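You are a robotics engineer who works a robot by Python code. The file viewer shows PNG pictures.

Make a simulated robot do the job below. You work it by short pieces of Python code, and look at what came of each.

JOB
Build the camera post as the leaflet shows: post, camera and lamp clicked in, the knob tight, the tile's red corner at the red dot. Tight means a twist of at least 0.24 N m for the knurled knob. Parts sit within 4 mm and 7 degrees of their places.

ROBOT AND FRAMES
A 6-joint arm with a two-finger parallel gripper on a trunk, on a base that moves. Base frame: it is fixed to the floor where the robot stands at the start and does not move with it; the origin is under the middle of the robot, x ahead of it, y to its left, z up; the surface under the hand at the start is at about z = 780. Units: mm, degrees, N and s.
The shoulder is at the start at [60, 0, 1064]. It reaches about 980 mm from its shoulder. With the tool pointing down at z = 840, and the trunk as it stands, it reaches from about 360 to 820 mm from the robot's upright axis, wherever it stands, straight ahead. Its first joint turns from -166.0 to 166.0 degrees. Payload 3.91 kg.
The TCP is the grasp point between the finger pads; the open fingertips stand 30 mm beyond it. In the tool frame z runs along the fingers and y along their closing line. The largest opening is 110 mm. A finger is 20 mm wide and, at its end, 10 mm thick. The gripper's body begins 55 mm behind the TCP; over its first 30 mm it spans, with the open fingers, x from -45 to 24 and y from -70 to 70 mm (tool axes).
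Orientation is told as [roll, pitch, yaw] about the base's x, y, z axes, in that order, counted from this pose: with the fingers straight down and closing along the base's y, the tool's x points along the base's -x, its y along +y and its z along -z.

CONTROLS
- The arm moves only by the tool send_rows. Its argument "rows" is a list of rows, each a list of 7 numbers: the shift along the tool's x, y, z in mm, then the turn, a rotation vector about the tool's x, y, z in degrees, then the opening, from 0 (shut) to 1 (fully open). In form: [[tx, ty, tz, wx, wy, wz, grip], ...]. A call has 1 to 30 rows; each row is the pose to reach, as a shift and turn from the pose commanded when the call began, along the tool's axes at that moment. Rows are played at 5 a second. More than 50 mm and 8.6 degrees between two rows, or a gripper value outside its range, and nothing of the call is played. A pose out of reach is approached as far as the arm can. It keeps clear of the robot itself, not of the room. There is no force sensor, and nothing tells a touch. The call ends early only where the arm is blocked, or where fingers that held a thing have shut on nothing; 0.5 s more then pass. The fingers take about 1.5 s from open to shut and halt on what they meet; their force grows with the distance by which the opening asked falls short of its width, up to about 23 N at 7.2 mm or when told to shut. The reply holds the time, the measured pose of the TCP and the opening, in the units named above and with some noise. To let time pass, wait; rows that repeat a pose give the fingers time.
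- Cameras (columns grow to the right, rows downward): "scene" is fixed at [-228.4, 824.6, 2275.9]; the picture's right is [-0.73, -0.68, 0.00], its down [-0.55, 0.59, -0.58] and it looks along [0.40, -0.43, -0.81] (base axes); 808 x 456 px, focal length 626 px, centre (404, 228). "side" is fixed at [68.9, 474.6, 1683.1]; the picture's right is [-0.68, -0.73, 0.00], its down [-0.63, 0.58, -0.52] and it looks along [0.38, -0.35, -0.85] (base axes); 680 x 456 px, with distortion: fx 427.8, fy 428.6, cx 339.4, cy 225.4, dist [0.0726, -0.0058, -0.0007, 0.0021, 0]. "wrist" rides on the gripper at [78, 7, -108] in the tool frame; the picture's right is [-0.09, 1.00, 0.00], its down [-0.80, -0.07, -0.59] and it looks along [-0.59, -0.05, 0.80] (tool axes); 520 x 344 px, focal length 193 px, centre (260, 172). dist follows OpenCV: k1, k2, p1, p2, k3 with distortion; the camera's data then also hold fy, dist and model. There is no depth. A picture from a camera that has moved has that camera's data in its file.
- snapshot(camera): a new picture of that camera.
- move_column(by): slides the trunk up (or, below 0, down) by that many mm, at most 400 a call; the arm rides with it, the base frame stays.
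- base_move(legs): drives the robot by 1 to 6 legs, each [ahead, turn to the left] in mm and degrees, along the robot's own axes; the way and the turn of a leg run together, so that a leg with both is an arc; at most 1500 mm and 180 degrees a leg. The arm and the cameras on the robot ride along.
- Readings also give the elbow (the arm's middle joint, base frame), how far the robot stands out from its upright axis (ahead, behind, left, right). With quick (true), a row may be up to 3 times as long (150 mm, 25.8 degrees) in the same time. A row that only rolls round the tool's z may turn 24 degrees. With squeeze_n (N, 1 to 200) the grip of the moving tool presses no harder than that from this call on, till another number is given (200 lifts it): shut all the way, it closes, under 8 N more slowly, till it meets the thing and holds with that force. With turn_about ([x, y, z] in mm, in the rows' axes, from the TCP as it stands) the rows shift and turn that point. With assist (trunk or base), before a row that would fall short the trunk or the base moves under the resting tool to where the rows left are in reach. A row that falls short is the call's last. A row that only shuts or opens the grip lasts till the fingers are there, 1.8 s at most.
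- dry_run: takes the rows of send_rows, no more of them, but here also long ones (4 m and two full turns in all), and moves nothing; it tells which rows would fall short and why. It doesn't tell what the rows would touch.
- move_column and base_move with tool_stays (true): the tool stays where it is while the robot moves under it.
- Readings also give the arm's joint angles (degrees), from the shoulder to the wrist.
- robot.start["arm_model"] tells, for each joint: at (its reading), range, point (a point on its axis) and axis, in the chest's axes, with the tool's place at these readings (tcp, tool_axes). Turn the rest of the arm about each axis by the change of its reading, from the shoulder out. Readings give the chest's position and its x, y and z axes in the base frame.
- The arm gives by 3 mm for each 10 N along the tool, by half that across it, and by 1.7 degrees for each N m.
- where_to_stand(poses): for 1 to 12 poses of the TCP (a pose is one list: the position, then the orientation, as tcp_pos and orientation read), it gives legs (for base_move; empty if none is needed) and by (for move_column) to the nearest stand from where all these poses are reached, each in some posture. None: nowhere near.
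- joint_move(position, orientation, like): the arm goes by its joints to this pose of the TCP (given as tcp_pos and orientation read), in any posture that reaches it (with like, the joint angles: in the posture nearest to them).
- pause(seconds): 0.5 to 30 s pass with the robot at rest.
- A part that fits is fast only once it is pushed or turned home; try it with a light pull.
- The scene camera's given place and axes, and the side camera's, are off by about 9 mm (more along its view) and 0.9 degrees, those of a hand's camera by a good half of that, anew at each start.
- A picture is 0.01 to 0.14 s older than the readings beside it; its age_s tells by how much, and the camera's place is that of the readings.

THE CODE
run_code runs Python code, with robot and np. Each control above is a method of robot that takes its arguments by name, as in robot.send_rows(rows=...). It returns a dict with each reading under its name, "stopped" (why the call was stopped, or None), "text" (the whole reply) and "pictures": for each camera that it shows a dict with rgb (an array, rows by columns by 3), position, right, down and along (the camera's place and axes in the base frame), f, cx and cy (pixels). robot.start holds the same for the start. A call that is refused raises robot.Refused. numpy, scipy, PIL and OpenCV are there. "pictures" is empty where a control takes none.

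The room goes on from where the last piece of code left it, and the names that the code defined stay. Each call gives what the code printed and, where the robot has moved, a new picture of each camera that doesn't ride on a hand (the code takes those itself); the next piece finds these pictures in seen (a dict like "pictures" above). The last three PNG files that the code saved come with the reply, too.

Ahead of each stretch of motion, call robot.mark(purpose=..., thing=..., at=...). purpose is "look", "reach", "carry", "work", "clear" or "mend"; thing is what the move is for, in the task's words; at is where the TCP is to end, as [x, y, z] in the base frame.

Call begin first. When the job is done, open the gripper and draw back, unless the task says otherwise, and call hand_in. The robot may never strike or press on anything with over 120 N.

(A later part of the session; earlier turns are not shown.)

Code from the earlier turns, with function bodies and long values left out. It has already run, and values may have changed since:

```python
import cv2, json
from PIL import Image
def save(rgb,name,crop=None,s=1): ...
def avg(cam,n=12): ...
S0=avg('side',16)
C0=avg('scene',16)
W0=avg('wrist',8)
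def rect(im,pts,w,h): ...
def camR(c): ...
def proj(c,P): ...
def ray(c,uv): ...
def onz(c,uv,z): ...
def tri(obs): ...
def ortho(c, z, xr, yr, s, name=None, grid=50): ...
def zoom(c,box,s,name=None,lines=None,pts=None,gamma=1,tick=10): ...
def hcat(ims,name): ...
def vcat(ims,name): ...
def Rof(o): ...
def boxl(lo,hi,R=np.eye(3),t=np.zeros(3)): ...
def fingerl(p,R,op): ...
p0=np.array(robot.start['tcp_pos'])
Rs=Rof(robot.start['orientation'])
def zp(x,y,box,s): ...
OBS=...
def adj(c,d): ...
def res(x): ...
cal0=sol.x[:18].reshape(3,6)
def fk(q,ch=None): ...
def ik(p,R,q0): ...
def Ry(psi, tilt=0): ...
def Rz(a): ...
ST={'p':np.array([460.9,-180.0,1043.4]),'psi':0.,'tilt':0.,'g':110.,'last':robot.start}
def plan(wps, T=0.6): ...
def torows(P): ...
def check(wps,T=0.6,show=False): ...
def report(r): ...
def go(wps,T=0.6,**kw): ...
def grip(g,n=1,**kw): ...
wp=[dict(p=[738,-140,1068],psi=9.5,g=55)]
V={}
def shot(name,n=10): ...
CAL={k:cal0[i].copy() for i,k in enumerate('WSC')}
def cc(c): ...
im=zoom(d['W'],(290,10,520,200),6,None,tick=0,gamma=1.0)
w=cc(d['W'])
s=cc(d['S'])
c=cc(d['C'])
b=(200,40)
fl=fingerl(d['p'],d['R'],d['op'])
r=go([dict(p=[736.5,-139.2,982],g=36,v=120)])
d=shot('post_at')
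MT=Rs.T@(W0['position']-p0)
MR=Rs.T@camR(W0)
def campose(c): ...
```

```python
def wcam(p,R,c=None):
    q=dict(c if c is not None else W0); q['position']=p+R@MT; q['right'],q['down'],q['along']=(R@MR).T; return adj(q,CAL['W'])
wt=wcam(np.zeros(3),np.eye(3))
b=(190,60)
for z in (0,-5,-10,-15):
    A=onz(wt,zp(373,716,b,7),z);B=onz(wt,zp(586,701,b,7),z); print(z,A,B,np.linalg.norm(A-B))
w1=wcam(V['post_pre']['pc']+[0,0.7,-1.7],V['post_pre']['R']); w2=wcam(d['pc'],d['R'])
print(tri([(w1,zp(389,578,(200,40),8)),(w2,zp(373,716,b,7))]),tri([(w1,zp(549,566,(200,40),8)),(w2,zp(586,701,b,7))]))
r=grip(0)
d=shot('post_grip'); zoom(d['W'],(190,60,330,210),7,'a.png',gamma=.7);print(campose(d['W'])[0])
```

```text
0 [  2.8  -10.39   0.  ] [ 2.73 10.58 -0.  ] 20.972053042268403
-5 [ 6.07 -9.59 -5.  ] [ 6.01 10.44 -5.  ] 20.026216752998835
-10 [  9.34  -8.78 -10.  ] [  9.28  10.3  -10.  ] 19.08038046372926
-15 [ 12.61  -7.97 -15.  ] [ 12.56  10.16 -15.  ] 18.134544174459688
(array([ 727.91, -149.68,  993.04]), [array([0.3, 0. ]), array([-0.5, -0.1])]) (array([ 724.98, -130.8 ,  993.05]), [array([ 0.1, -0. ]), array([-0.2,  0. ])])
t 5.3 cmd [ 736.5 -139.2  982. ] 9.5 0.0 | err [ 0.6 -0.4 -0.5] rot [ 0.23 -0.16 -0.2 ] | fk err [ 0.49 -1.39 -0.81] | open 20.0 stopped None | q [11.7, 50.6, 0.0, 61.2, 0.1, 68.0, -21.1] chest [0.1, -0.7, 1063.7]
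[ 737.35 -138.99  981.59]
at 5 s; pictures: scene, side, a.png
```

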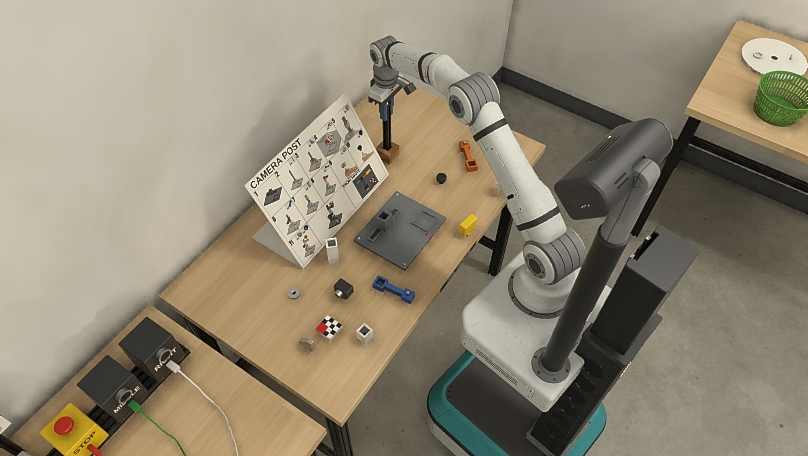

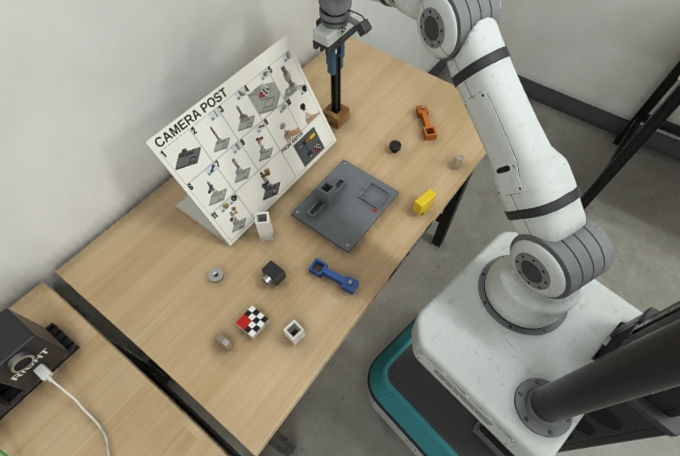

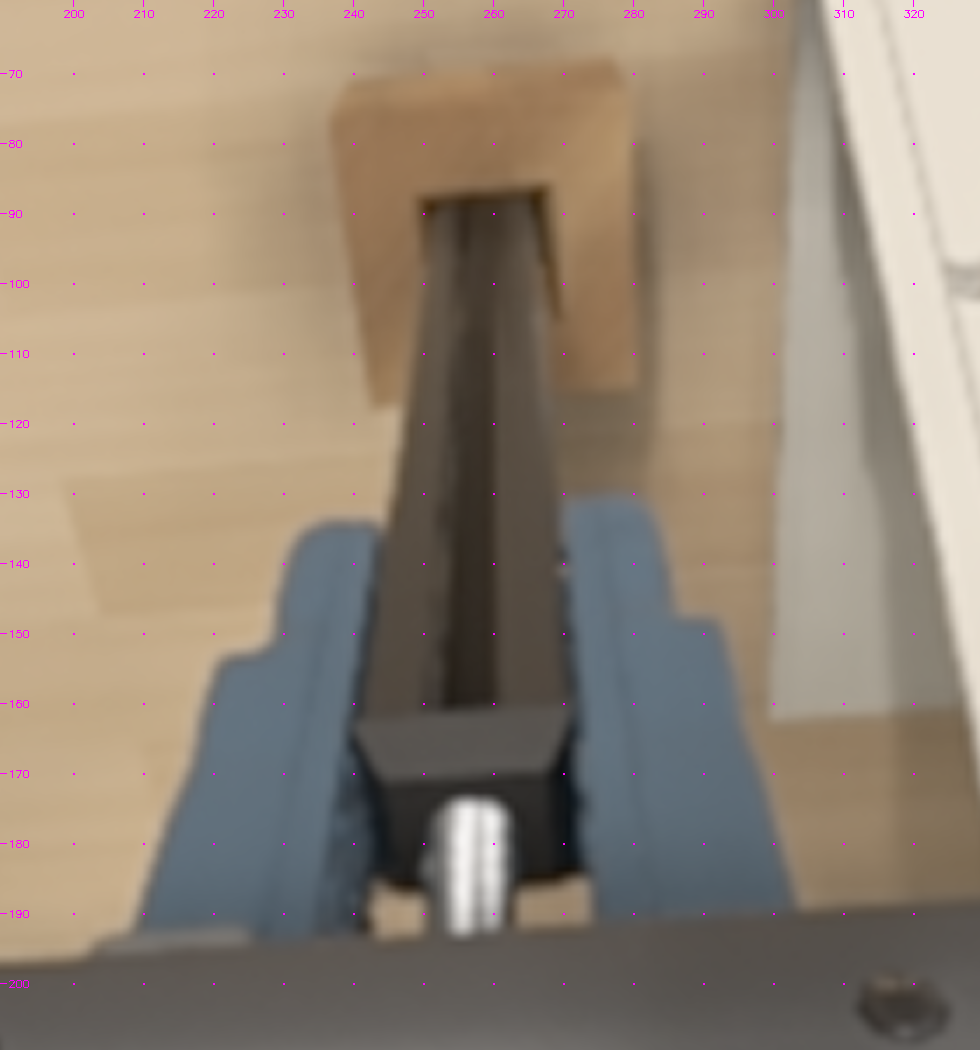

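```python
robot.mark(purpose='carry',thing='post',at=[545,73,1062])
r=go([dict(p=[736.5,-139.2,1062],v=110),dict(p=[655,-125,1072]),dict(p=[545,73,1062])])
d=shot('post_over'); zoom(d['W'],(0,0,520,200),3,'a.png',tick=20,gamma=.8);print(campose(d['W'])[0])
zoom(d['W'],(200,50,320,140),10,'b.png',gamma=.6)
hcat([zoom(d['S'],(300,150,360,220),11,gamma=.7),zoom(d['C'],(360,180,410,245),12,gamma=.7)],'c.png');
```

```text
clock: 7.5
tcp_pos: [626.0, -69.4, 1069.7]
orientation: [-0.3, -0.5, 9.4]
opening: 0.0
joint angles: [6.9, 27.6, 0.0, 88.2, -0.1, 63.8, -16.2]
elbow: [278.1, -26.7, 1400.1]
joints allow a turn about the tool's z of: [180.0, -150.0]
trunk travel left (down, up): [-489.0, 121.0]
robot x, y, heading: [1.9, -2.5, 0.2]
stands out: [672.0, 260.0, 263.0, 263.0]
chest position: [-0.5, -0.3, 1063.7]
chest axes: [[1.0, 0.0, 0.0003], [0.0, 1.0, -0.0004], [-0.0003, 0.0004, 1.0]]
stopped in row 10: the held thing left the tool; the commanded pose is now the measured one
t 7.5 cmd [ 545.   73. 1062.] 9.5 0.0 | err [  81.  -142.4    7.7] rot [-0.21 -0.54 -0.1 ] | fk err [  79.98 -142.09    6.78] | open 0.0 stopped stopped in row 10: the held thing left the tool; the commanded pose is now the measured one | q [6.9, 27.6, 0.0, 88.2, -0.1, 63.8, -16.2] chest [-0.5, -0.3, 1063.7]
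[ 626.04  -69.35 1069.76]
at 8 s; pictures: scene, side, a.png, b.png, c.png
```

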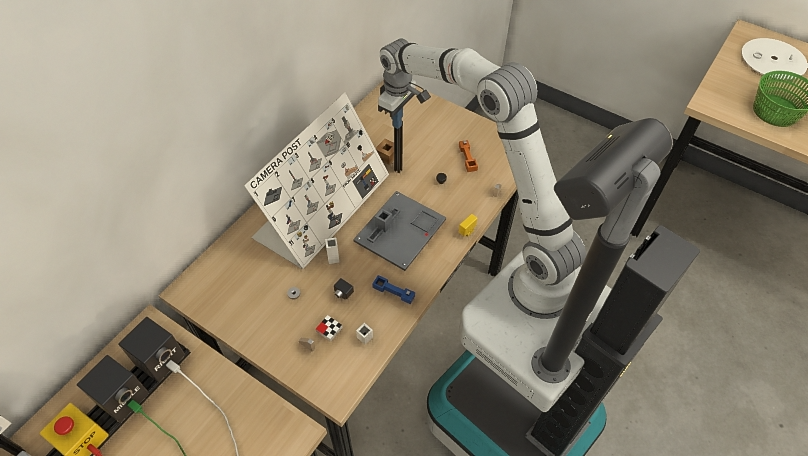

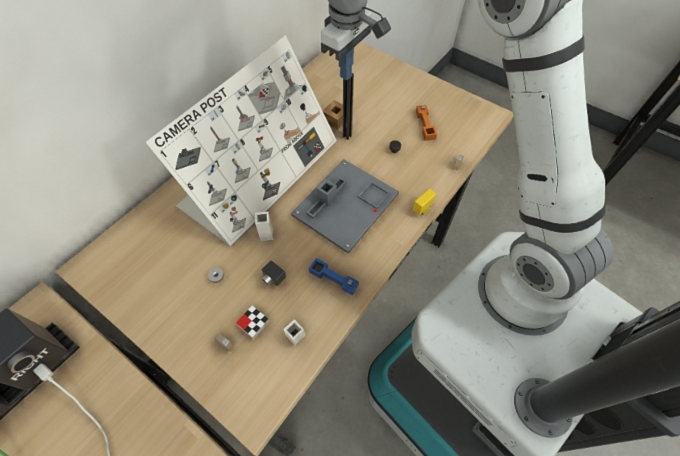

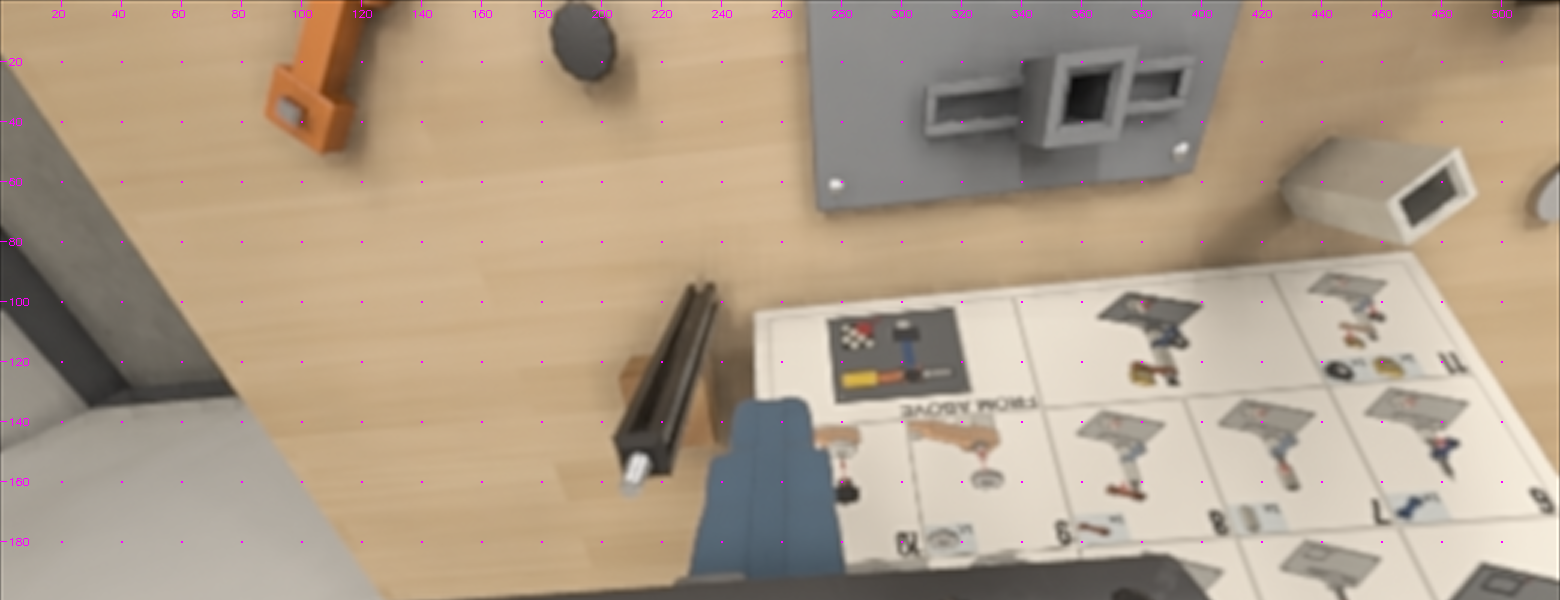

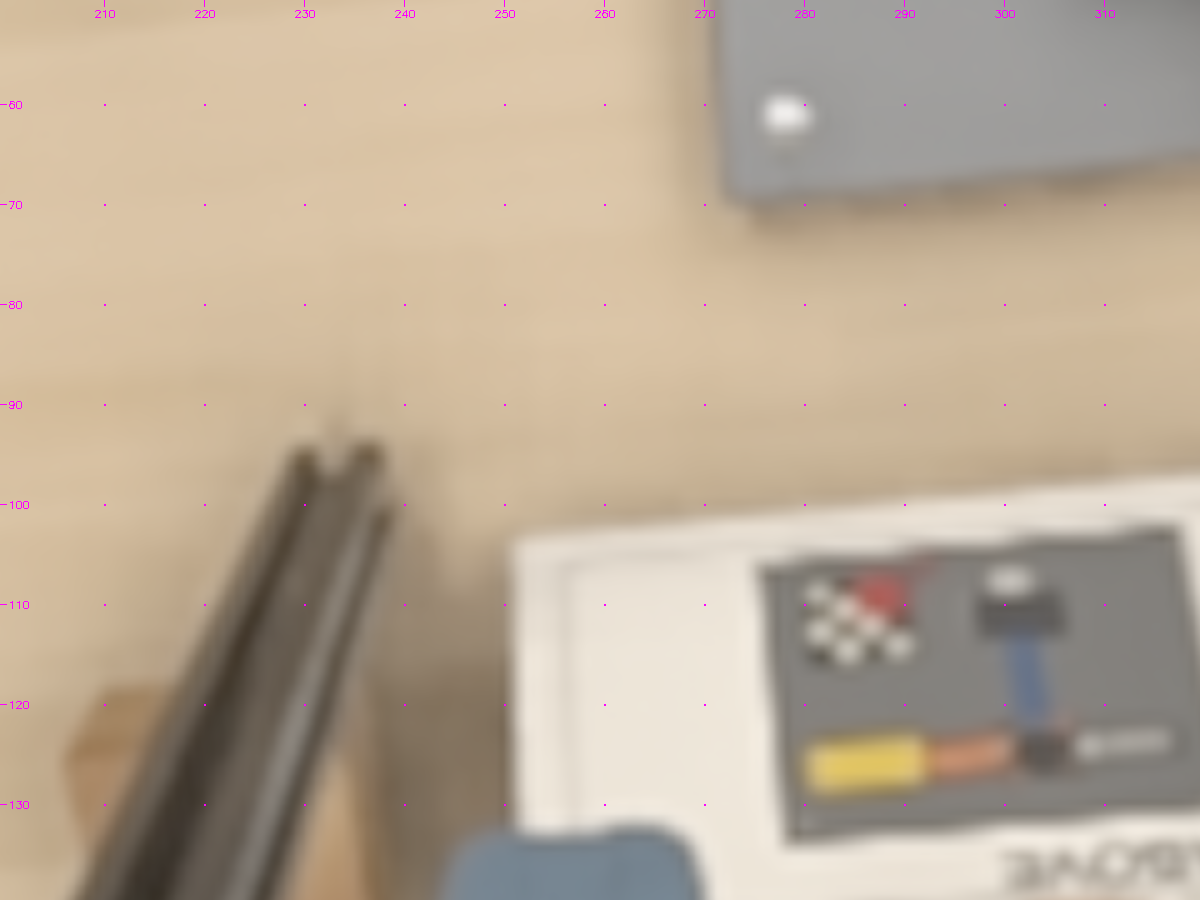

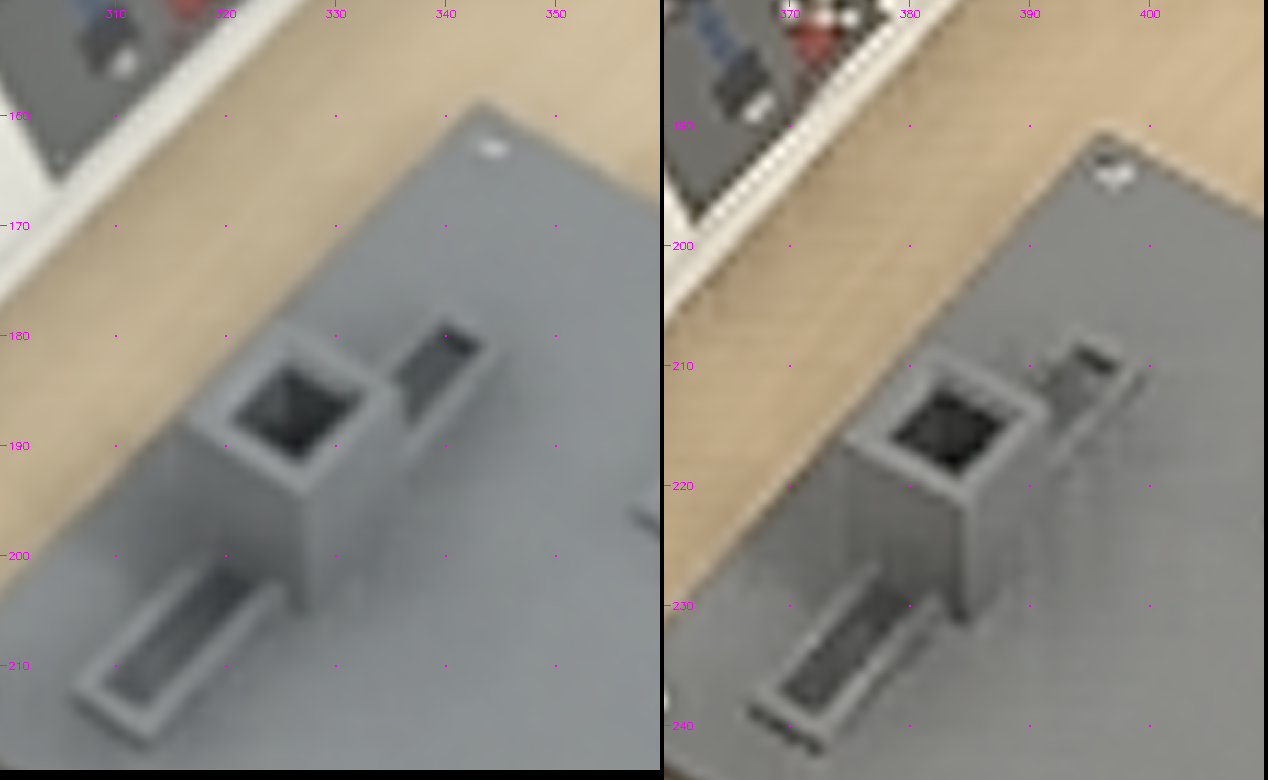

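```python
V['drop']=V.pop('post_over')
d2=shot('drop2'); 
for k in 'WSC': print(k,np.abs(d2[k]['rgb']-d[k]['rgb']).max())
print(campose(d2['W']))
w=cc(d2['W']); s=cc(d2['S']); c=cc(d2['C'])
zoom(w,(185,80,275,175),11,'a.png',gamma=.6)
hcat([zoom(S0,(315,60,375,150),8,gamma=.6),zoom(s,(315,60,375,150),8,gamma=.6),zoom(c,(370,105,420,180),10,gamma=.6)],'b.png');
```

```text
W 11.199997
S 3.3333359
C 3.3333359
(array([ 626.04,  -69.35, 1069.76]), array([[-0.99, -0.16,  0.  ],
       [-0.16,  0.99,  0.  ],
       [-0.  ,  0.  , -1.  ]]))
at 8 s; pictures: a.png, b.png
```

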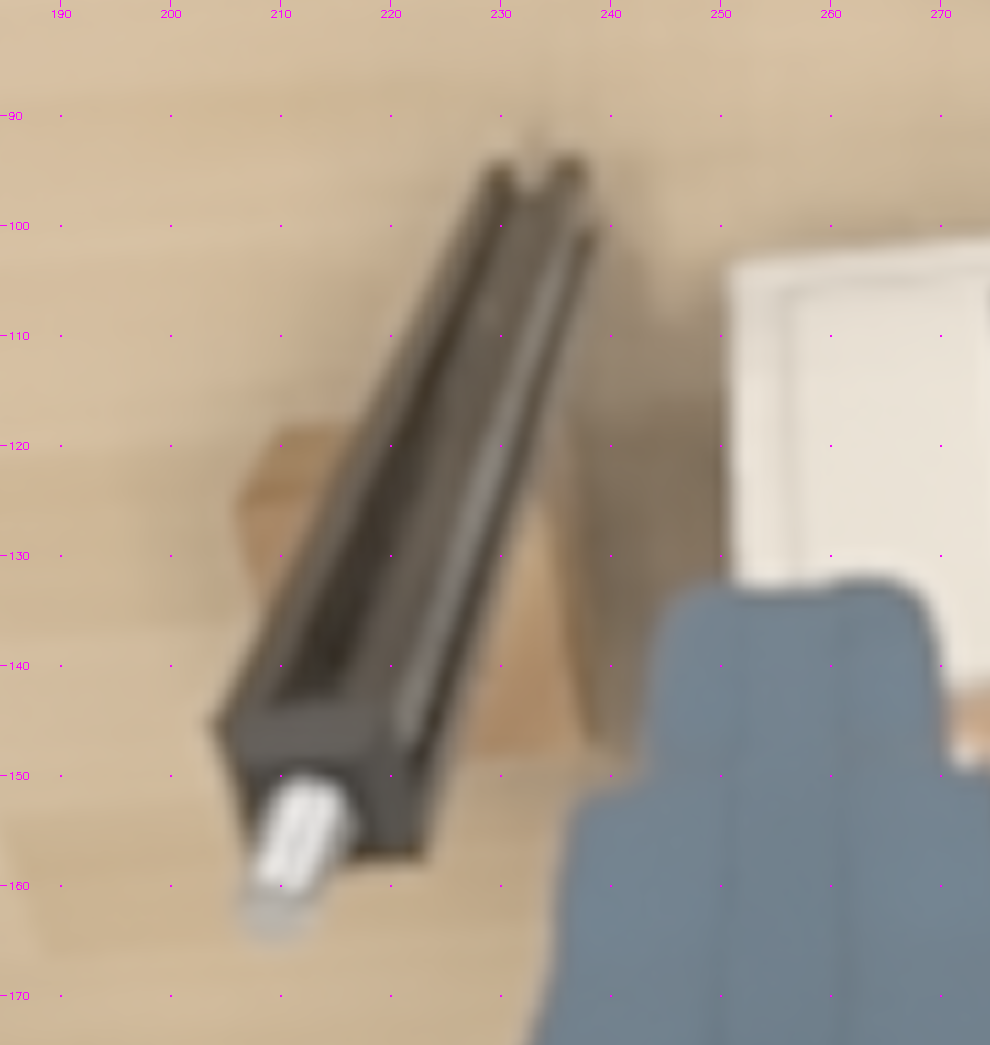

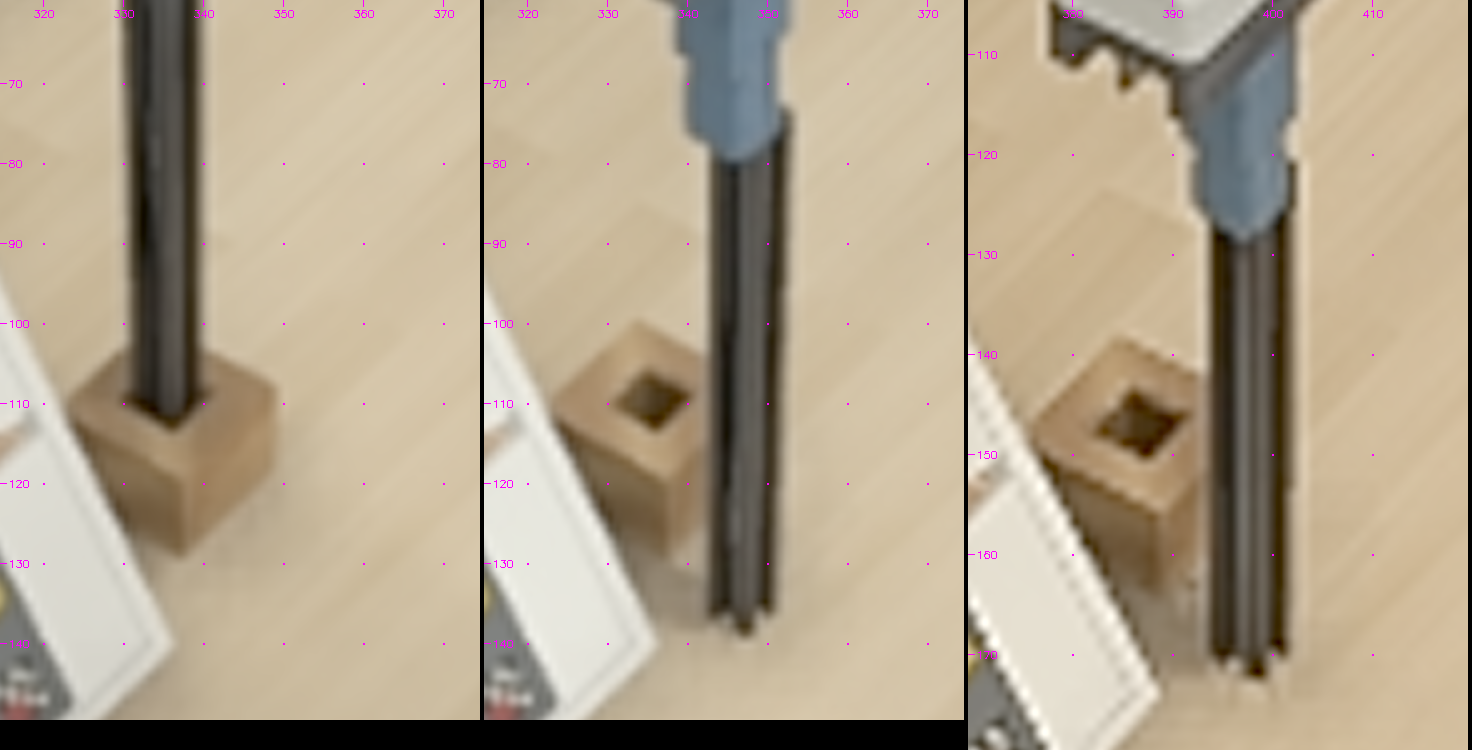

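```python
lib=r'''
import scipy.ndimage as ndi
class Track(dict):
    used=None
    def __getitem__(s,k):
        if s.used is not None: s.used.add(k)
        return dict.__getitem__(s,k)
def addp(pre,**kw):
    for k,(m,sg) in kw.items(): PAR[pre+'.'+k]=float(m); PRI[pre+'.'+k]=(float(m),float(sg))
def gp(pre,ks): return np.array([PAR[pre+'.'+k] for k in ks.split()])
SIX='x y z a b c'
def add6(pre,sp,sr,init=None):
    addp(pre,**{k:(0,sp if i<3 else sr) for i,k in enumerate(SIX.split())})
    if init is not None:
        for k,v in zip(SIX.split(),init): PAR[pre+'.'+k]=float(v)
def rv(v): return cv2.Rodrigues(np.radians(np.asarray(v,float)))[0]
def tool(v):
    d=gp('v_'+v,SIX); return V[v]['p0']+d[:3], rv(d[3:])@V[v]['R0']
def cam(v,k):
    c=V[v][k]; q=dict(c); d=gp(k,SIX)
    if k=='W':
        p,R=tool(v); pos=p+R@MT; Rc=R@MR
    else: pos=np.array(c['position']); Rc=camR(c)
    q['position']=pos+Rc@d[:3]; q['right'],q['down'],q['along']=(Rc@rv(d[3:])).T; return q
def regview(v,sp=0.8,sr=0.15):
    d=V[v]; p,R=campose(d['W']); d['p0']=p; d['R0']=R; add6('v_'+v,sp,sr); addp('v_'+v,op=(d['op'],0.4))
class Geo:
    def __init__(s,R=np.eye(3),t=np.zeros(3)): s.R=R;s.t=np.array(t,float);s.E={};s.B=[];s.P={}
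    def w(s,p): return s.R@np.array(p,float)+s.t
    def seg(s,n,a,b): s.E[n]=(s.w(a),s.w(b))
    def pt(s,n,a): s.P[n]=s.w(a)
    def rect(s,n,x0,x1,y0,y1,z):
        s.seg(n+'N',[x0,y0,z],[x0,y1,z]);s.seg(n+'F',[x1,y0,z],[x1,y1,z]);s.seg(n+'R',[x0,y0,z],[x1,y0,z]);s.seg(n+'L',[x0,y1,z],[x1,y1,z])
        for a,x in(('N',x0),('F',x1)):
            for b,y in(('R',y0),('L',y1)): s.pt(n+a+b,[x,y,z])
        s.pt(n+'C',[(x0+x1)/2,(y0+y1)/2,z])
    def occ(s,x0,x1,y0,y1,z0,z1): s.B.append((s.R,s.t,np.array([x0,y0,z0],float),np.array([x1,y1,z1],float)))
    def box(s,n,x0,x1,y0,y1,z0,z1,occ=True):
        s.rect(n+'t',x0,x1,y0,y1,z1);s.rect(n+'b',x0,x1,y0,y1,z0)
        for a,x in(('N',x0),('F',x1)):
            for b,y in(('R',y0),('L',y1)): s.seg(n+'v'+a+b,[x,y,z0],[x,y,z1])
        if occ: s.occ(x0,x1,y0,y1,z0,z1)
    def circ(s,n,x,y,z,r,N=24):
        s.pt(n+'C',[x,y,z])
        for i in range(N):
            a=2*np.pi*i/N; c=np.array([x+r*np.cos(a),y+r*np.sin(a),z]); t=r*np.tan(np.pi/N)*np.array([-np.sin(a),np.cos(a),0]); s.seg(n+'@%02d'%i,c-t,c+t)
def hidden(o,P,B,m=0.25):
    for R,t,lo,hi in B:
        a=R.T@(o-t); d=R.T@(P-o); d=np.where(np.abs(d)<1e-9,1e-9,d); t0=(lo+m-a)/d; t1=(hi-m-a)/d
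        if max(np.minimum(t0,t1).max(),0)<min(np.maximum(t0,t1).min(),1): return True
    return False
def o_fing(v):
    p,R=tool(v); h=PAR['v_'+v+'.op']/2+PAR['f.gap']; w=PAR['f.w']; g=Geo(R,p); L=PAR['f.L']
    g.box('p',-w,w,h,h+9,-40,L); g.box('m',-w,w,-h-9,-h,-40,L); g.seg('body',[PAR['f.bx'],-55,-55],[PAR['f.bx'],55,-55]); return g
def handocc(v,pad=1.5):
    p,R=tool(v); h=PAR['v_'+v+'.op']/2; g=Geo(R,p)
    for s in(1,-1):
        a,b=sorted([s*(h-pad),s*(h+10+pad)]); g.occ(-10-pad,10+pad,a,b,-55,30+pad)
        a,b=sorted([s*(h-pad),s*(h+15+pad)]); g.occ(-10-pad,10+pad,a,b,-55,3+pad)
    g.occ(-45,24.5,-70,70,-100,-54); g.occ(-45,45,-45,45,-250,-100); return g.B
import re
GAM=1.0
def measure(v,k,o,pat='.',r=2.0,sep=0,thr=4,occ=(),hand=True,step=5,sig=0.3,end=1.5,pol=0,tag='',trange=(0,1)):
    c=cam(v,k); g=OBJ[o](v); B=list(g.B)+(handocc(v) if hand else [])
    for x in occ: B+=[(R,t,lo-1.5,hi+1.5) for R,t,lo,hi in OBJ[x](v).B]
    im=(255*(np.clip(c['rgb'],0,255)/255)**GAM).astype(np.float32); H,Wd=im.shape[:2]; M=[]; allp=[]
    if sep:
        for n,(a,b) in g.E.items():
            pa,pb=proj(c,np.array([a,b])); L=np.linalg.norm(pb-pa)
            if L>1500 or L<1e-6: continue
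            for t in np.linspace(0,1,int(L)+2):
                P=a+(b-a)*t
                if not hidden(c['position'],P,g.B): allp.append((n.split('@')[0],proj(c,P),(pb-pa)/L))
        AN=np.array([x[0] for x in allp]);AP=np.array([x[1] for x in allp]);AT=np.array([x[2] for x in allp])
    for n,(a,b) in g.E.items():
        if not re.match(pat,n): continue
        if min((a-c['position'])@c['along'],(b-c['position'])@c['along'])<10: L=400
        else: L=min(np.linalg.norm(np.subtract(*proj(c,np.array([a,b])))),600)
        if '@' in n: ts=[0.5]; hl=min(L/2,1.5)
        else:
            Lu=L-2*end
            if Lu<1.5: continue
            m=max(1,int(round(Lu/step))); ts=(end+(np.arange(m)+.5)*Lu/m)/L; hl=min(Lu/m/2,3)
        for t in ts:
            if not trange[0]<=t<=trange[1]: continue
            P=a+(b-a)*t
            if (P-c['position'])@c['along']<20: continue
            u=proj(c,P)
            if not(4<u[0]<Wd-5 and 4<u[1]<H-5): continue
            T=proj(c,P+(b-a)*1e-3)-u; sc=1e-3/np.linalg.norm(T); T/=np.linalg.norm(T); N=np.array([-T[1],T[0]])
            if any(hidden(c['position'],a+(b-a)*(t+e*hl*sc),B) for e in(-1,0,1)): continue
            if sep and ((AN!=n.split('@')[0])&(np.linalg.norm(AP-u,axis=1)<sep)&(np.abs(AT@T)>0.8)).any(): continue
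            ss=np.arange(-r-0.6,r+0.61,0.1); G=u+ss[:,None,None]*N+np.linspace(-hl,hl,7)[None,:,None]*T
            x0,y0=max(int(u[0])-14,0),max(int(u[1])-14,0); sub=im[y0:y0+30,x0:x0+30]
            pr=np.stack([ndi.map_coordinates(sub[...,ch],[G[...,1]-y0,G[...,0]-x0],order=3,mode='nearest').mean(1) for ch in range(3)],-1)
            dg=pr[10:]-pr[:-10]; gr=np.linalg.norm(dg,axis=1)/1.732; s2=ss[5:-5]
            pk=[i for i in range(1,len(gr)-1) if gr[i]>=gr[i-1] and gr[i]>gr[i+1] and gr[i]>thr]
            if not pk: continue
            i=max(pk,key=lambda i:gr[i]*np.exp(-0.5*(s2[i]/r)**2)); off=0.05*(gr[i-1]-gr[i+1])/(gr[i-1]-2*gr[i]+gr[i+1])
            M.append((n,t,u+(s2[i]+off)*N,sig*np.sqrt(1+(8/gr[i])**2)))
    key=(v,k,o,tag)
    if M: MEAS[key]=dict(n=[m[0] for m in M],t=np.array([m[1] for m in M]),uv=np.array([m[2] for m in M]),sig=np.array([m[3] for m in M]))
    else: MEAS.pop(key,None)
    return len(M)
def point(v,k,o,n,uv,sig=0.4): MEAS[(v,k,o,'pt'+n)]=dict(pt=n,uv=np.array([uv],float),sig=sig)
def gres(key):
    v,k,o,_=key; m=MEAS[key]; c=cam(v,k); g=OBJ[o](v)
    if 'pt' in m: return (proj(c,g.P[m['pt']])-m['uv'][0])/m['sig']
    A=np.array([g.E[n] for n in m['n']]); D=A[:,1]-A[:,0]; P=A[:,0]+D*m['t'][:,None]; u,u2=proj(c,np.array([P,P+D*1e-3])); T=u2-u; T/=np.linalg.norm(T,axis=1)[:,None]; e=u-m['uv']
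    return (e[:,1]*T[:,0]-e[:,0]*T[:,1])/m['sig']
def solve(free='.',it=4,keys=None,quiet=False):
    global SD,COV,CNAMES
    dep={}
    for key in (keys or MEAS):
        PAR.used=set(); gres(key); u=[n for n in PAR.used if re.match(free,n) and PRI[n][1]>0]; PAR.used=None
        if u: dep[key]=u
    names=sorted({n for u in dep.values() for n in u}); ix={n:i for i,n in enumerate(names)}
    for _ in range(it):
        Hh=np.diag([1/PRI[n][1]**2 for n in names]); gq=np.array([(PAR[n]-PRI[n][0])/PRI[n][1]**2 for n in names]); al=[]
        for key,u in dep.items():
            r0=gres(key); J=[]
            for n in u: 
                x=PAR[n]; PAR[n]=x+1e-3; J.append((gres(key)-r0)/1e-3); PAR[n]=x
            J=np.array(J).T; w=1/(1+(r0/2)**2) if 'pt' not in MEAS[key] else 1/np.sqrt(1+(r0/2)**2); I=[ix[n] for n in u]
            Hh[np.ix_(I,I)]+=J.T@(J*w[:,None]); gq[I]+=J.T@(w*r0); al+=list(r0)
        dx=-np.linalg.solve(Hh,gq)
        for n,x in zip(names,dx): PAR[n]=PAR[n]+x
    COV=np.linalg.inv(Hh); CNAMES=names; SD.update(zip(names,np.sqrt(np.diag(COV))))
    if not quiet: print('n',len(al),'med|r|',round(float(np.median(np.abs(al))),2),'step',round(float(np.abs(dx).max()),3))
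def show(*pre):
    for p in pre: print(p,' '.join('%s=%.2f(%.2f)'%(n[len(p)+1:],PAR[n],SD.get(n,0)) for n in PAR if n.startswith(p+'.')))
def view(v,k,objs,box=None,s=None,name=None,gamma=.7,pts=True,pat='.',mar=10,size=900,draw=True):
    c=cam(v,k); L=[]; 
    for o in objs:
        g=OBJ[o](v)
        for n,(a,b) in g.E.items():
            if not re.match(pat,n): continue
            m=1 if '@' in n else 8
            for i in range(m):
                if not hidden(c['position'],a+(b-a)*(i+.5)/m,g.B) and (a+(b-a)*(i+.5)/m-c['position'])@c['along']>30: L.append((a+(b-a)*i/m,a+(b-a)*(i+1)/m))
    if box is None:
        U=proj(c,np.array(L)).reshape(-1,2); H,Wd=c['rgb'].shape[:2]; box=[int(x) for x in np.r_[np.maximum(U.min(0)-mar,0),np.minimum(U.max(0)+mar,[Wd,H])]]
    if s is None: s=max(2,min(16,int(size/max(box[2]-box[0],box[3]-box[1]))))
    P=[u for key,m in MEAS.items() if key[:2]==(v,k) and key[2] in objs for u in m['uv']] if pts and draw else None
    print(v,k,'box',box,'s',s)
    return zoom(c,box,s,name,lines=L if draw else None,pts=P,gamma=gamma,tick=10 if s>4 else 20)
'''
open('lib.py','w').write(lib); exec(lib)
PAR=Track();PRI={};MEAS={};OBJ={};SD={}
add6('W',3,.35,CAL['W']);add6('S',7,.6,CAL['S']);add6('C',7,.6,CAL['C'])
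addp('f',gap=(0.3,0.5),w=(10,0.3),L=(30,0.3),bx=(24,1))
OBJ['fing']=o_fing
V['drop']['W']['rgb']=(V['drop']['W']['rgb']+V['drop2']['W']['rgb'])/2; V.pop('drop2')
for v in V: regview(v,1.0)
# edge profile test
im=V['drop']['W']['rgb']; print(im[180:192,340:343,1].T.round(0)); print(im[178:190,370:373,1].T.round(0))
```

```text
[[200. 201. 194. 175. 182. 186. 141.  84.  55.  51.  52.  53.]
 [201. 201. 196. 184. 190. 191. 149.  90.  55.  52.  53.  53.]
 [202. 202. 198. 191. 196. 197. 165. 102.  56.  51.  53.  54.]]
[[168. 182. 177. 168. 180. 201. 195. 142.  78.  56.  58.  59.]
 [183. 184. 175. 168. 181. 202. 195. 138.  74.  55.  58.  59.]
 [186. 182. 173. 170. 183. 202. 195. 135.  71.  56.  58.  59.]]
at 8 s; pictures: none, as the robot has not moved
```

```python
addp('T',z=(780,2),yaw=(9.5,2),x=(411,20),y=(-545,30),d=(600,30),w=(1200,60))
def o_table(v):
    z,yaw,x,y,dd,w=gp('T','z yaw x y d w'); g=Geo(Rz(yaw),[x,y,z]); g.rect('t',0,dd,0,w,0); return g
addp('P',x=(545,5),y=(73,5),yaw=(9.5,2),t=(8,2),x0=(-135,4),x1=(45,4),y0=(-130,4),y1=(90,4),h=(57,4),so=(18.5,2),si=(11.5,2),
     gl=(68,4),gw=(11,2),gh=(6,3),gil=(64,4),giw=(7,2),fx=(-85,4),fy=(-80,4),fo=(30,3),fi=(26.5,2),fh=(4,2),dx=(-119,4),dy=(-43,4))
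def o_plate(v):
    x,y,yaw,t,x0,x1,y0,y1,h,so,si,gl,gw,gh,gil,giw,fx,fy,fo,fi,fh,dx,dy=gp('P','x y yaw t x0 x1 y0 y1 h so si gl gw gh gil giw fx fy fo fi fh dx dy')
    g=Geo(rv([0,0,yaw]),[x,y,PAR['T.z']]); g.box('p',x0,x1,y0,y1,0,t); g.box('s',-so,so,-so,so,t,h); g.rect('h',-si,si,-si,si,h)
    g.box('g',-gw,gw,-gl,gl,t,t+gh); g.rect('i',-giw,giw,-gil,gil,t+gh); g.box('f',fx-fo,fx+fo,fy-fo,fy+fo,t,t+fh); g.rect('k',fx-fi,fx+fi,fy-fi,fy+fi,t+fh); g.circ('dot',fx*0+dx,dy,t+0.3,4.5,8); return g
addp('L',x=(674,8),y=(-81,8),z=(783,8),yaw=(8.6,2),lean=(30,3),w=(418,8),h=(302,8))
def o_leaf(v):
    x,y,z,yaw,le,w,h=gp('L','x y z yaw lean w h'); g=Geo(rv([0,0,yaw])@rv([0,-(90-le),0]),[x,y,z]); g.rect('t',0,h,0,w,0); return g
addp('H',x=(737,5),y=(-139,5),yaw=(9.5,2),a=(28,2),h=(40,4),i=(12.5,2))
def o_hold(v):
    x,y,yaw,a,h,i=gp('H','x y yaw a h i'); g=Geo(rv([0,0,yaw]),[x,y,PAR['T.z']]); g.box('b',-a,a,-a,a,0,h); g.rect('h',-i,i,-i,i,h); return g
addp('post',a=(10,.4),l=(208,8),c=(5,2),b=(7.5,1.5),s=(20,4),r=(4,.5))
def postgeo(R,t):
    a,l,c,b,s,r=gp('post','a l c b s r'); g=Geo(R,t); g.box('b',-a,a,-a,a,0,l); g.rect('c',-b,b,-b,b,l+c); g.occ(-b,b,-b,b,l,l+c); g.circ('s',0,0,l+c+s,r,12); g.occ(-r*.7,r*.7,-r*.7,r*.7,l,l+c+s); return g
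addp('post0',x=(736.5,3),y=(-138.5,3),z=(4,5),yaw=(9.5,2))
w=cam('drop','W'); Pb=onz(w,zp(536,157,(185,80),11),780)+Rz(9.5)@[10,0,0]; print(Pb)
addp('post1',x=(Pb[0],5),y=(Pb[1],5),yaw=(9.5,8))
OBJ.update(table=o_table,plate=o_plate,leaf=o_leaf,hold=o_hold,
 post0=lambda v:postgeo(rv([0,0,PAR['post0.yaw']]),gp('post0','x y z')+[0,0,PAR['T.z']]),
 post1=lambda v:postgeo(rv([0,0,PAR['post1.yaw']]),np.r_[gp('post1','x y'),PAR['T.z']]))
print('table corner',onz(cam('start','W'),(53.5,61.3),780),onz(cam('start','S'),(513,112),780),onz(cam('start','S'),(343,33),780),onz(cam('start','S'),(57,272),780))
view('drop','W',['plate','leaf','hold','post1','fing'],(170,0,520,200),4.5,'a.png')
view('start','S',['plate','leaf','hold','post0','fing'],(130,20,480,270),4.5,'b.png');
```

```text
[ 669.44 -116.39  780.  ]
table corner [ 399.65 -523.69  780.  ] [ 399.86 -524.78  780.  ] [1004.75 -423.41  780.  ] [823.82 654.26 780.  ]
drop W box (170, 0, 520, 200) s 4.5
start S box (130, 20, 480, 270) s 4.5
at 8 s; pictures: a.png, b.png
```

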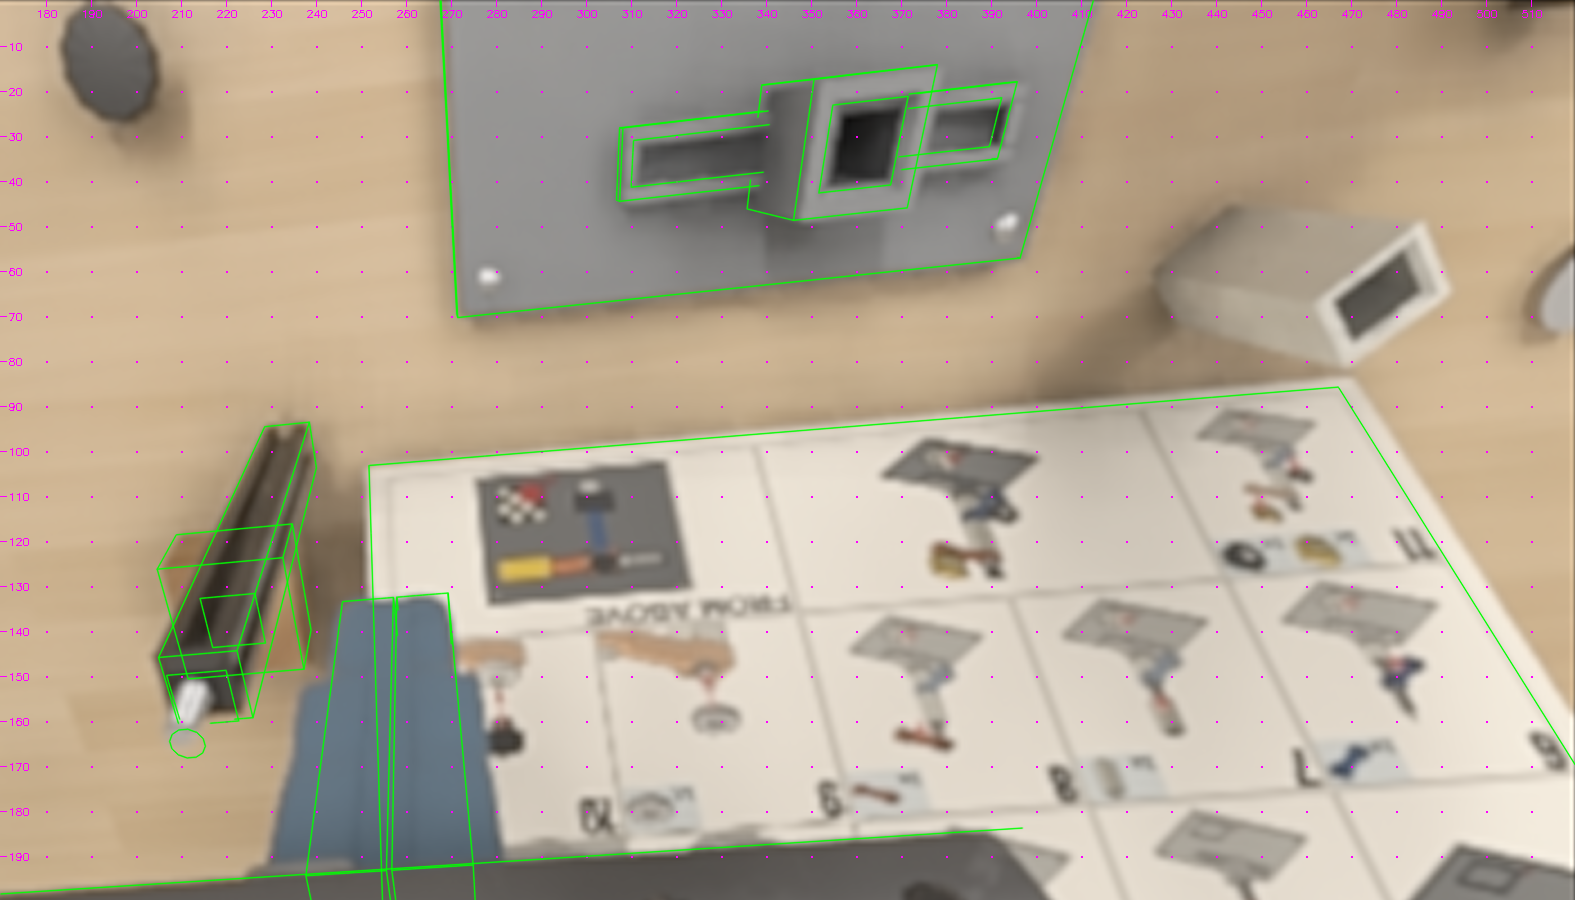

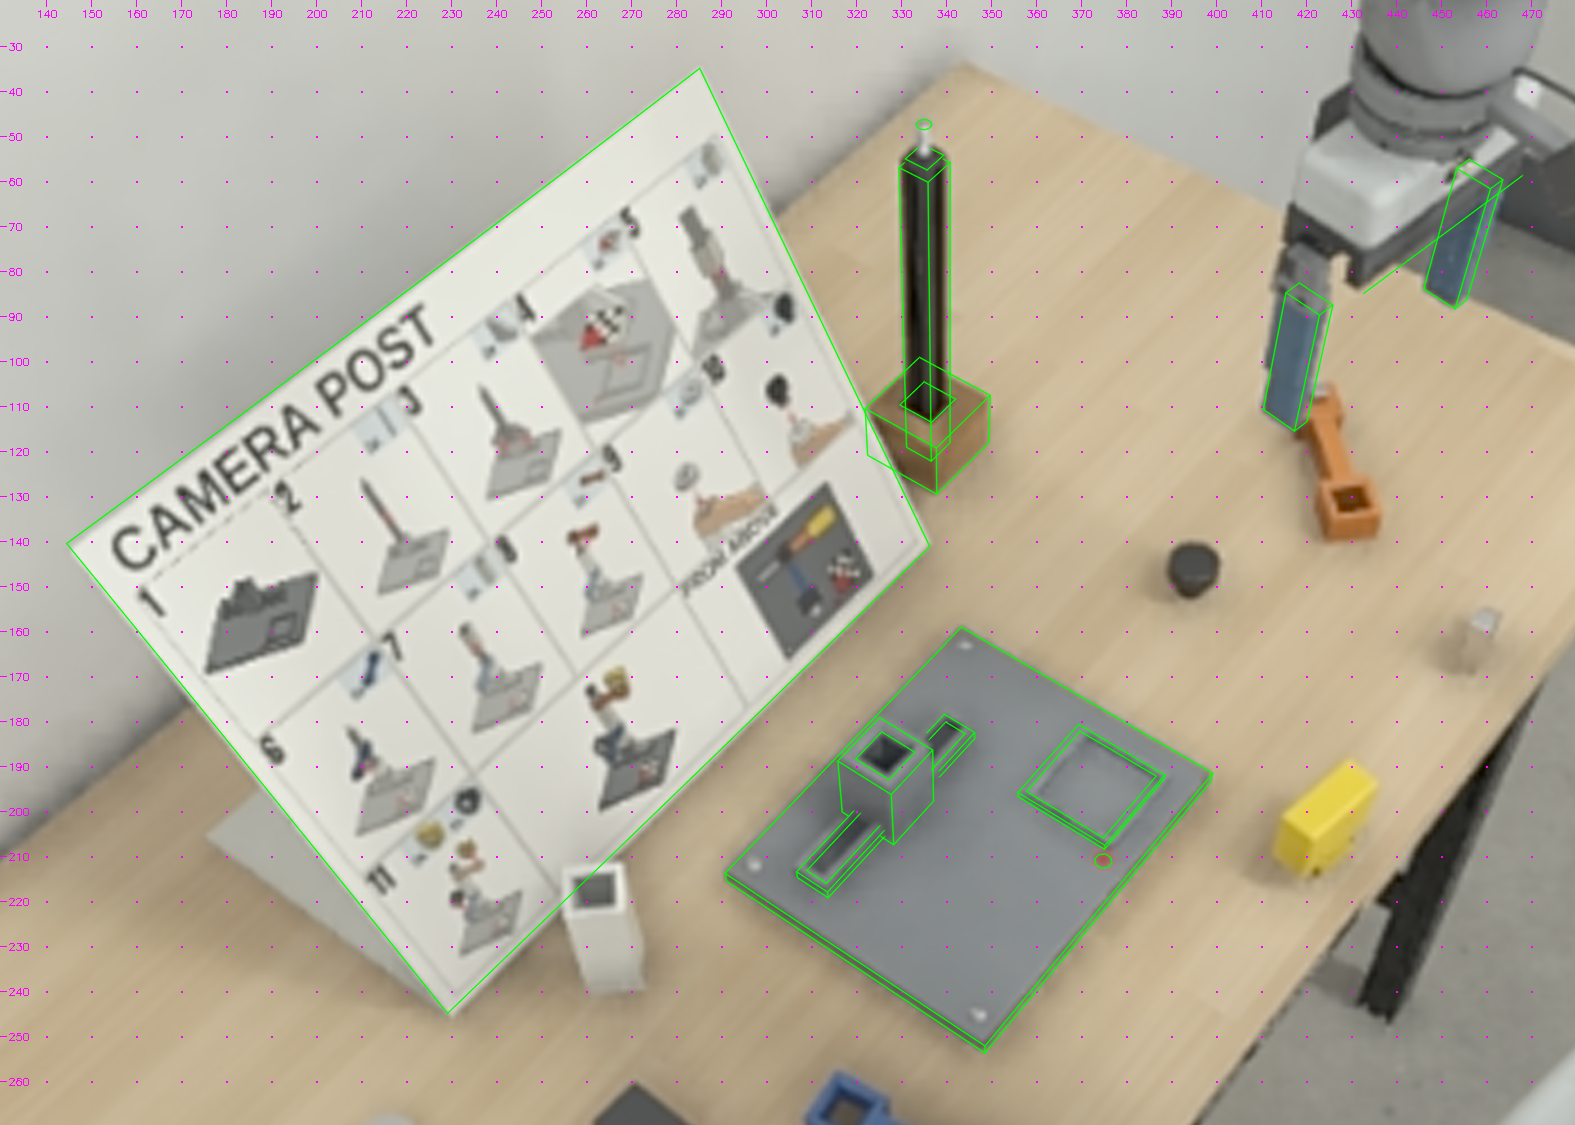

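```python
addp('T',x=(400,20),y=(-524,30),d=(610,30),w=(1090,60))
addp('L',a0=(10,5),a1=(78,5),b0=(48,5),b1=(132,5),th=(1.5,1))
def o_leaf(v):
    x,y,z,yaw,le,w,h,a0,a1,b0,b1,th=gp('L','x y z yaw lean w h a0 a1 b0 b1 th'); g=Geo(rv([0,0,yaw])@rv([0,-(90-le),0]),[x,y,z]); g.rect('t',0,h,0,w,0); g.rect('d',a0,a1,b0,b1,0); return g
OBJ['leaf']=o_leaf
def m_all(r):
    for v in V:
        measure(v,'W','fing','pvNR|mvNL|ptR|mtL' if V[v]['op']>25 else 'none',r=r,hand=False,occ=['post0'] if v=='post_at' else [],trange=(0.35,1))
        measure(v,'W','fing','ptF|mtF',r=r,hand=False,end=4,tag='tip')
        measure(v,'W','fing','body',r=r,hand=False,step=25,tag='body',trange=(.1,.9))
    for v,k in [(v,'W') for v in V]+[('start','S'),('start','C')]:
        po='post1' if v=='drop' else 'post0'
        measure(v,k,'leaf','d',r=r,sig=0.2,tag='d'); measure(v,k,'leaf','t',r=r,step=25,sig=0.6,occ=[po])
        measure(v,k,'plate','pt[FLR]' if k=='W' else 'pt[FR]|pbL',r=r,step=10,sep=0,tag='p',sig=.4)
        if k=='W': MEAS.pop((v,k,'plate','p'),None); measure(v,k,'plate','pt[FL]' if v=='start' else 'pt[FLR]',r=r,step=10,tag='p')
        measure(v,k,'plate','st|h|i|dot|sv',r=min(r,1.5),tag='s')
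        measure(v,k,'hold','bt|h|bv',r=r,occ=[po],sep=2.5,thr=6,sig=.4) if k=='W' else None
        measure(v,k,'table','tR',r=r,step=25,sig=.4,trange=(0,.9)) if k=='W' else None
    for k in 'SC':
        measure('drop',k,'table','tR',r=r,step=25,sig=.4,trange=(0.3,.75))
        measure('drop',k,'hold','bt[FR]|h',r=r,occ=['post1'],sep=2,thr=6,sig=.4)
        for v in('start','post_pre'): measure(v,k,'fing','[pm]v(NL|FR)|[pm]t[FL]',r=r,hand=False,trange=(0.45,1),sig=.7,sep=0)
for r_ in(3,2,1.5):
    m_all(r_); solve(it=3)
show('W','S','C','f','T','P','L','H',*['v_'+v for v in V])
view('drop','W',['plate','leaf','hold','post1','fing'],(170,0,520,200),4.5,'a.png')
view('start','S',['plate','leaf','hold','post0','fing'],(260,30,480,270),5,'b.png');
```

```text
n 839 med|r| 0.28 step 0.505
n 854 med|r| 0.29 step 0.202
n 848 med|r| 0.26 step 0.553
W x=2.30(0.24) y=4.75(0.35) z=-1.55(0.72) a=0.16(0.12) b=-0.23(0.09) c=0.19(0.04)
S x=2.67(2.58) y=1.05(2.46) z=-8.00(2.64) a=-0.16(0.12) b=-0.04(0.13) c=0.56(0.10)
C x=1.26(4.17) y=5.86(4.03) z=5.84(4.34) a=0.12(0.12) b=0.16(0.13) c=-0.48(0.11)
f gap=0.65(0.18) w=9.66(0.09) L=30.19(0.29) bx=22.51(0.39)
T z=781.24(1.17) yaw=9.41(0.17) x=399.99(19.88) y=-523.85(3.69) d=610.00(30.00) w=1090.00(60.00)
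P x=545.30(0.73) y=73.85(0.71) yaw=9.14(0.12) t=10.51(0.97) x0=-135.00(4.00) x1=43.56(0.25) y0=-130.07(0.39) y1=89.61(0.41) h=60.09(0.82) so=18.15(0.09) si=9.48(0.14) gl=68.00(4.00) gw=11.00(2.00) gh=3.99(0.57) gil=66.66(0.33) giw=6.50(0.10) fx=-85.00(4.00) fy=-80.00(4.00) fo=30.00(3.00) fi=26.50(2.00) fh=4.00(2.00) dx=-120.15(0.38) dy=-43.45(0.34)
L x=674.02(0.70) y=-82.41(0.52) z=784.31(1.03) yaw=9.19(0.10) lean=29.94(0.18) w=420.34(1.11) h=300.63(0.85) a0=11.58(0.24) a1=79.42(0.36) b0=48.39(0.22) b1=131.92(0.39) th=1.50(1.00)
H x=735.73(0.74) y=-137.49(0.54) yaw=9.02(0.36) a=28.00(0.14) h=38.16(1.16) i=12.38(0.19)
v_start x=0.13(0.69) y=0.32(0.66) z=0.43(0.60) a=0.20(0.09) b=0.03(0.11) c=0.03(0.10) op=110.02(0.31)
v_post_pre x=0.13(0.57) y=-1.37(0.53) z=-0.19(0.53) a=-0.03(0.08) b=0.09(0.10) c=0.02(0.09) op=55.88(0.24)
v_post_at x=-0.32(0.54) y=0.09(0.52) z=-0.07(0.50) a=-0.09(0.07) b=-0.01(0.10) c=-0.01(0.08) op=35.72(0.27)
v_post_grip x=-0.31(0.54) y=0.07(0.52) z=-0.02(0.50) a=-0.09(0.07) b=-0.01(0.10) c=-0.01(0.08) op=20.00(0.40)
v_drop x=0.56(0.59) y=0.78(0.56) z=-0.43(0.53) a=-0.02(0.08) b=-0.03(0.10) c=0.04(0.08) op=-0.00(0.40)
drop W box (170, 0, 520, 200) s 4.5
start S box (260, 30, 480, 270) s 5
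at 8 s; pictures: a.png, b.png
```

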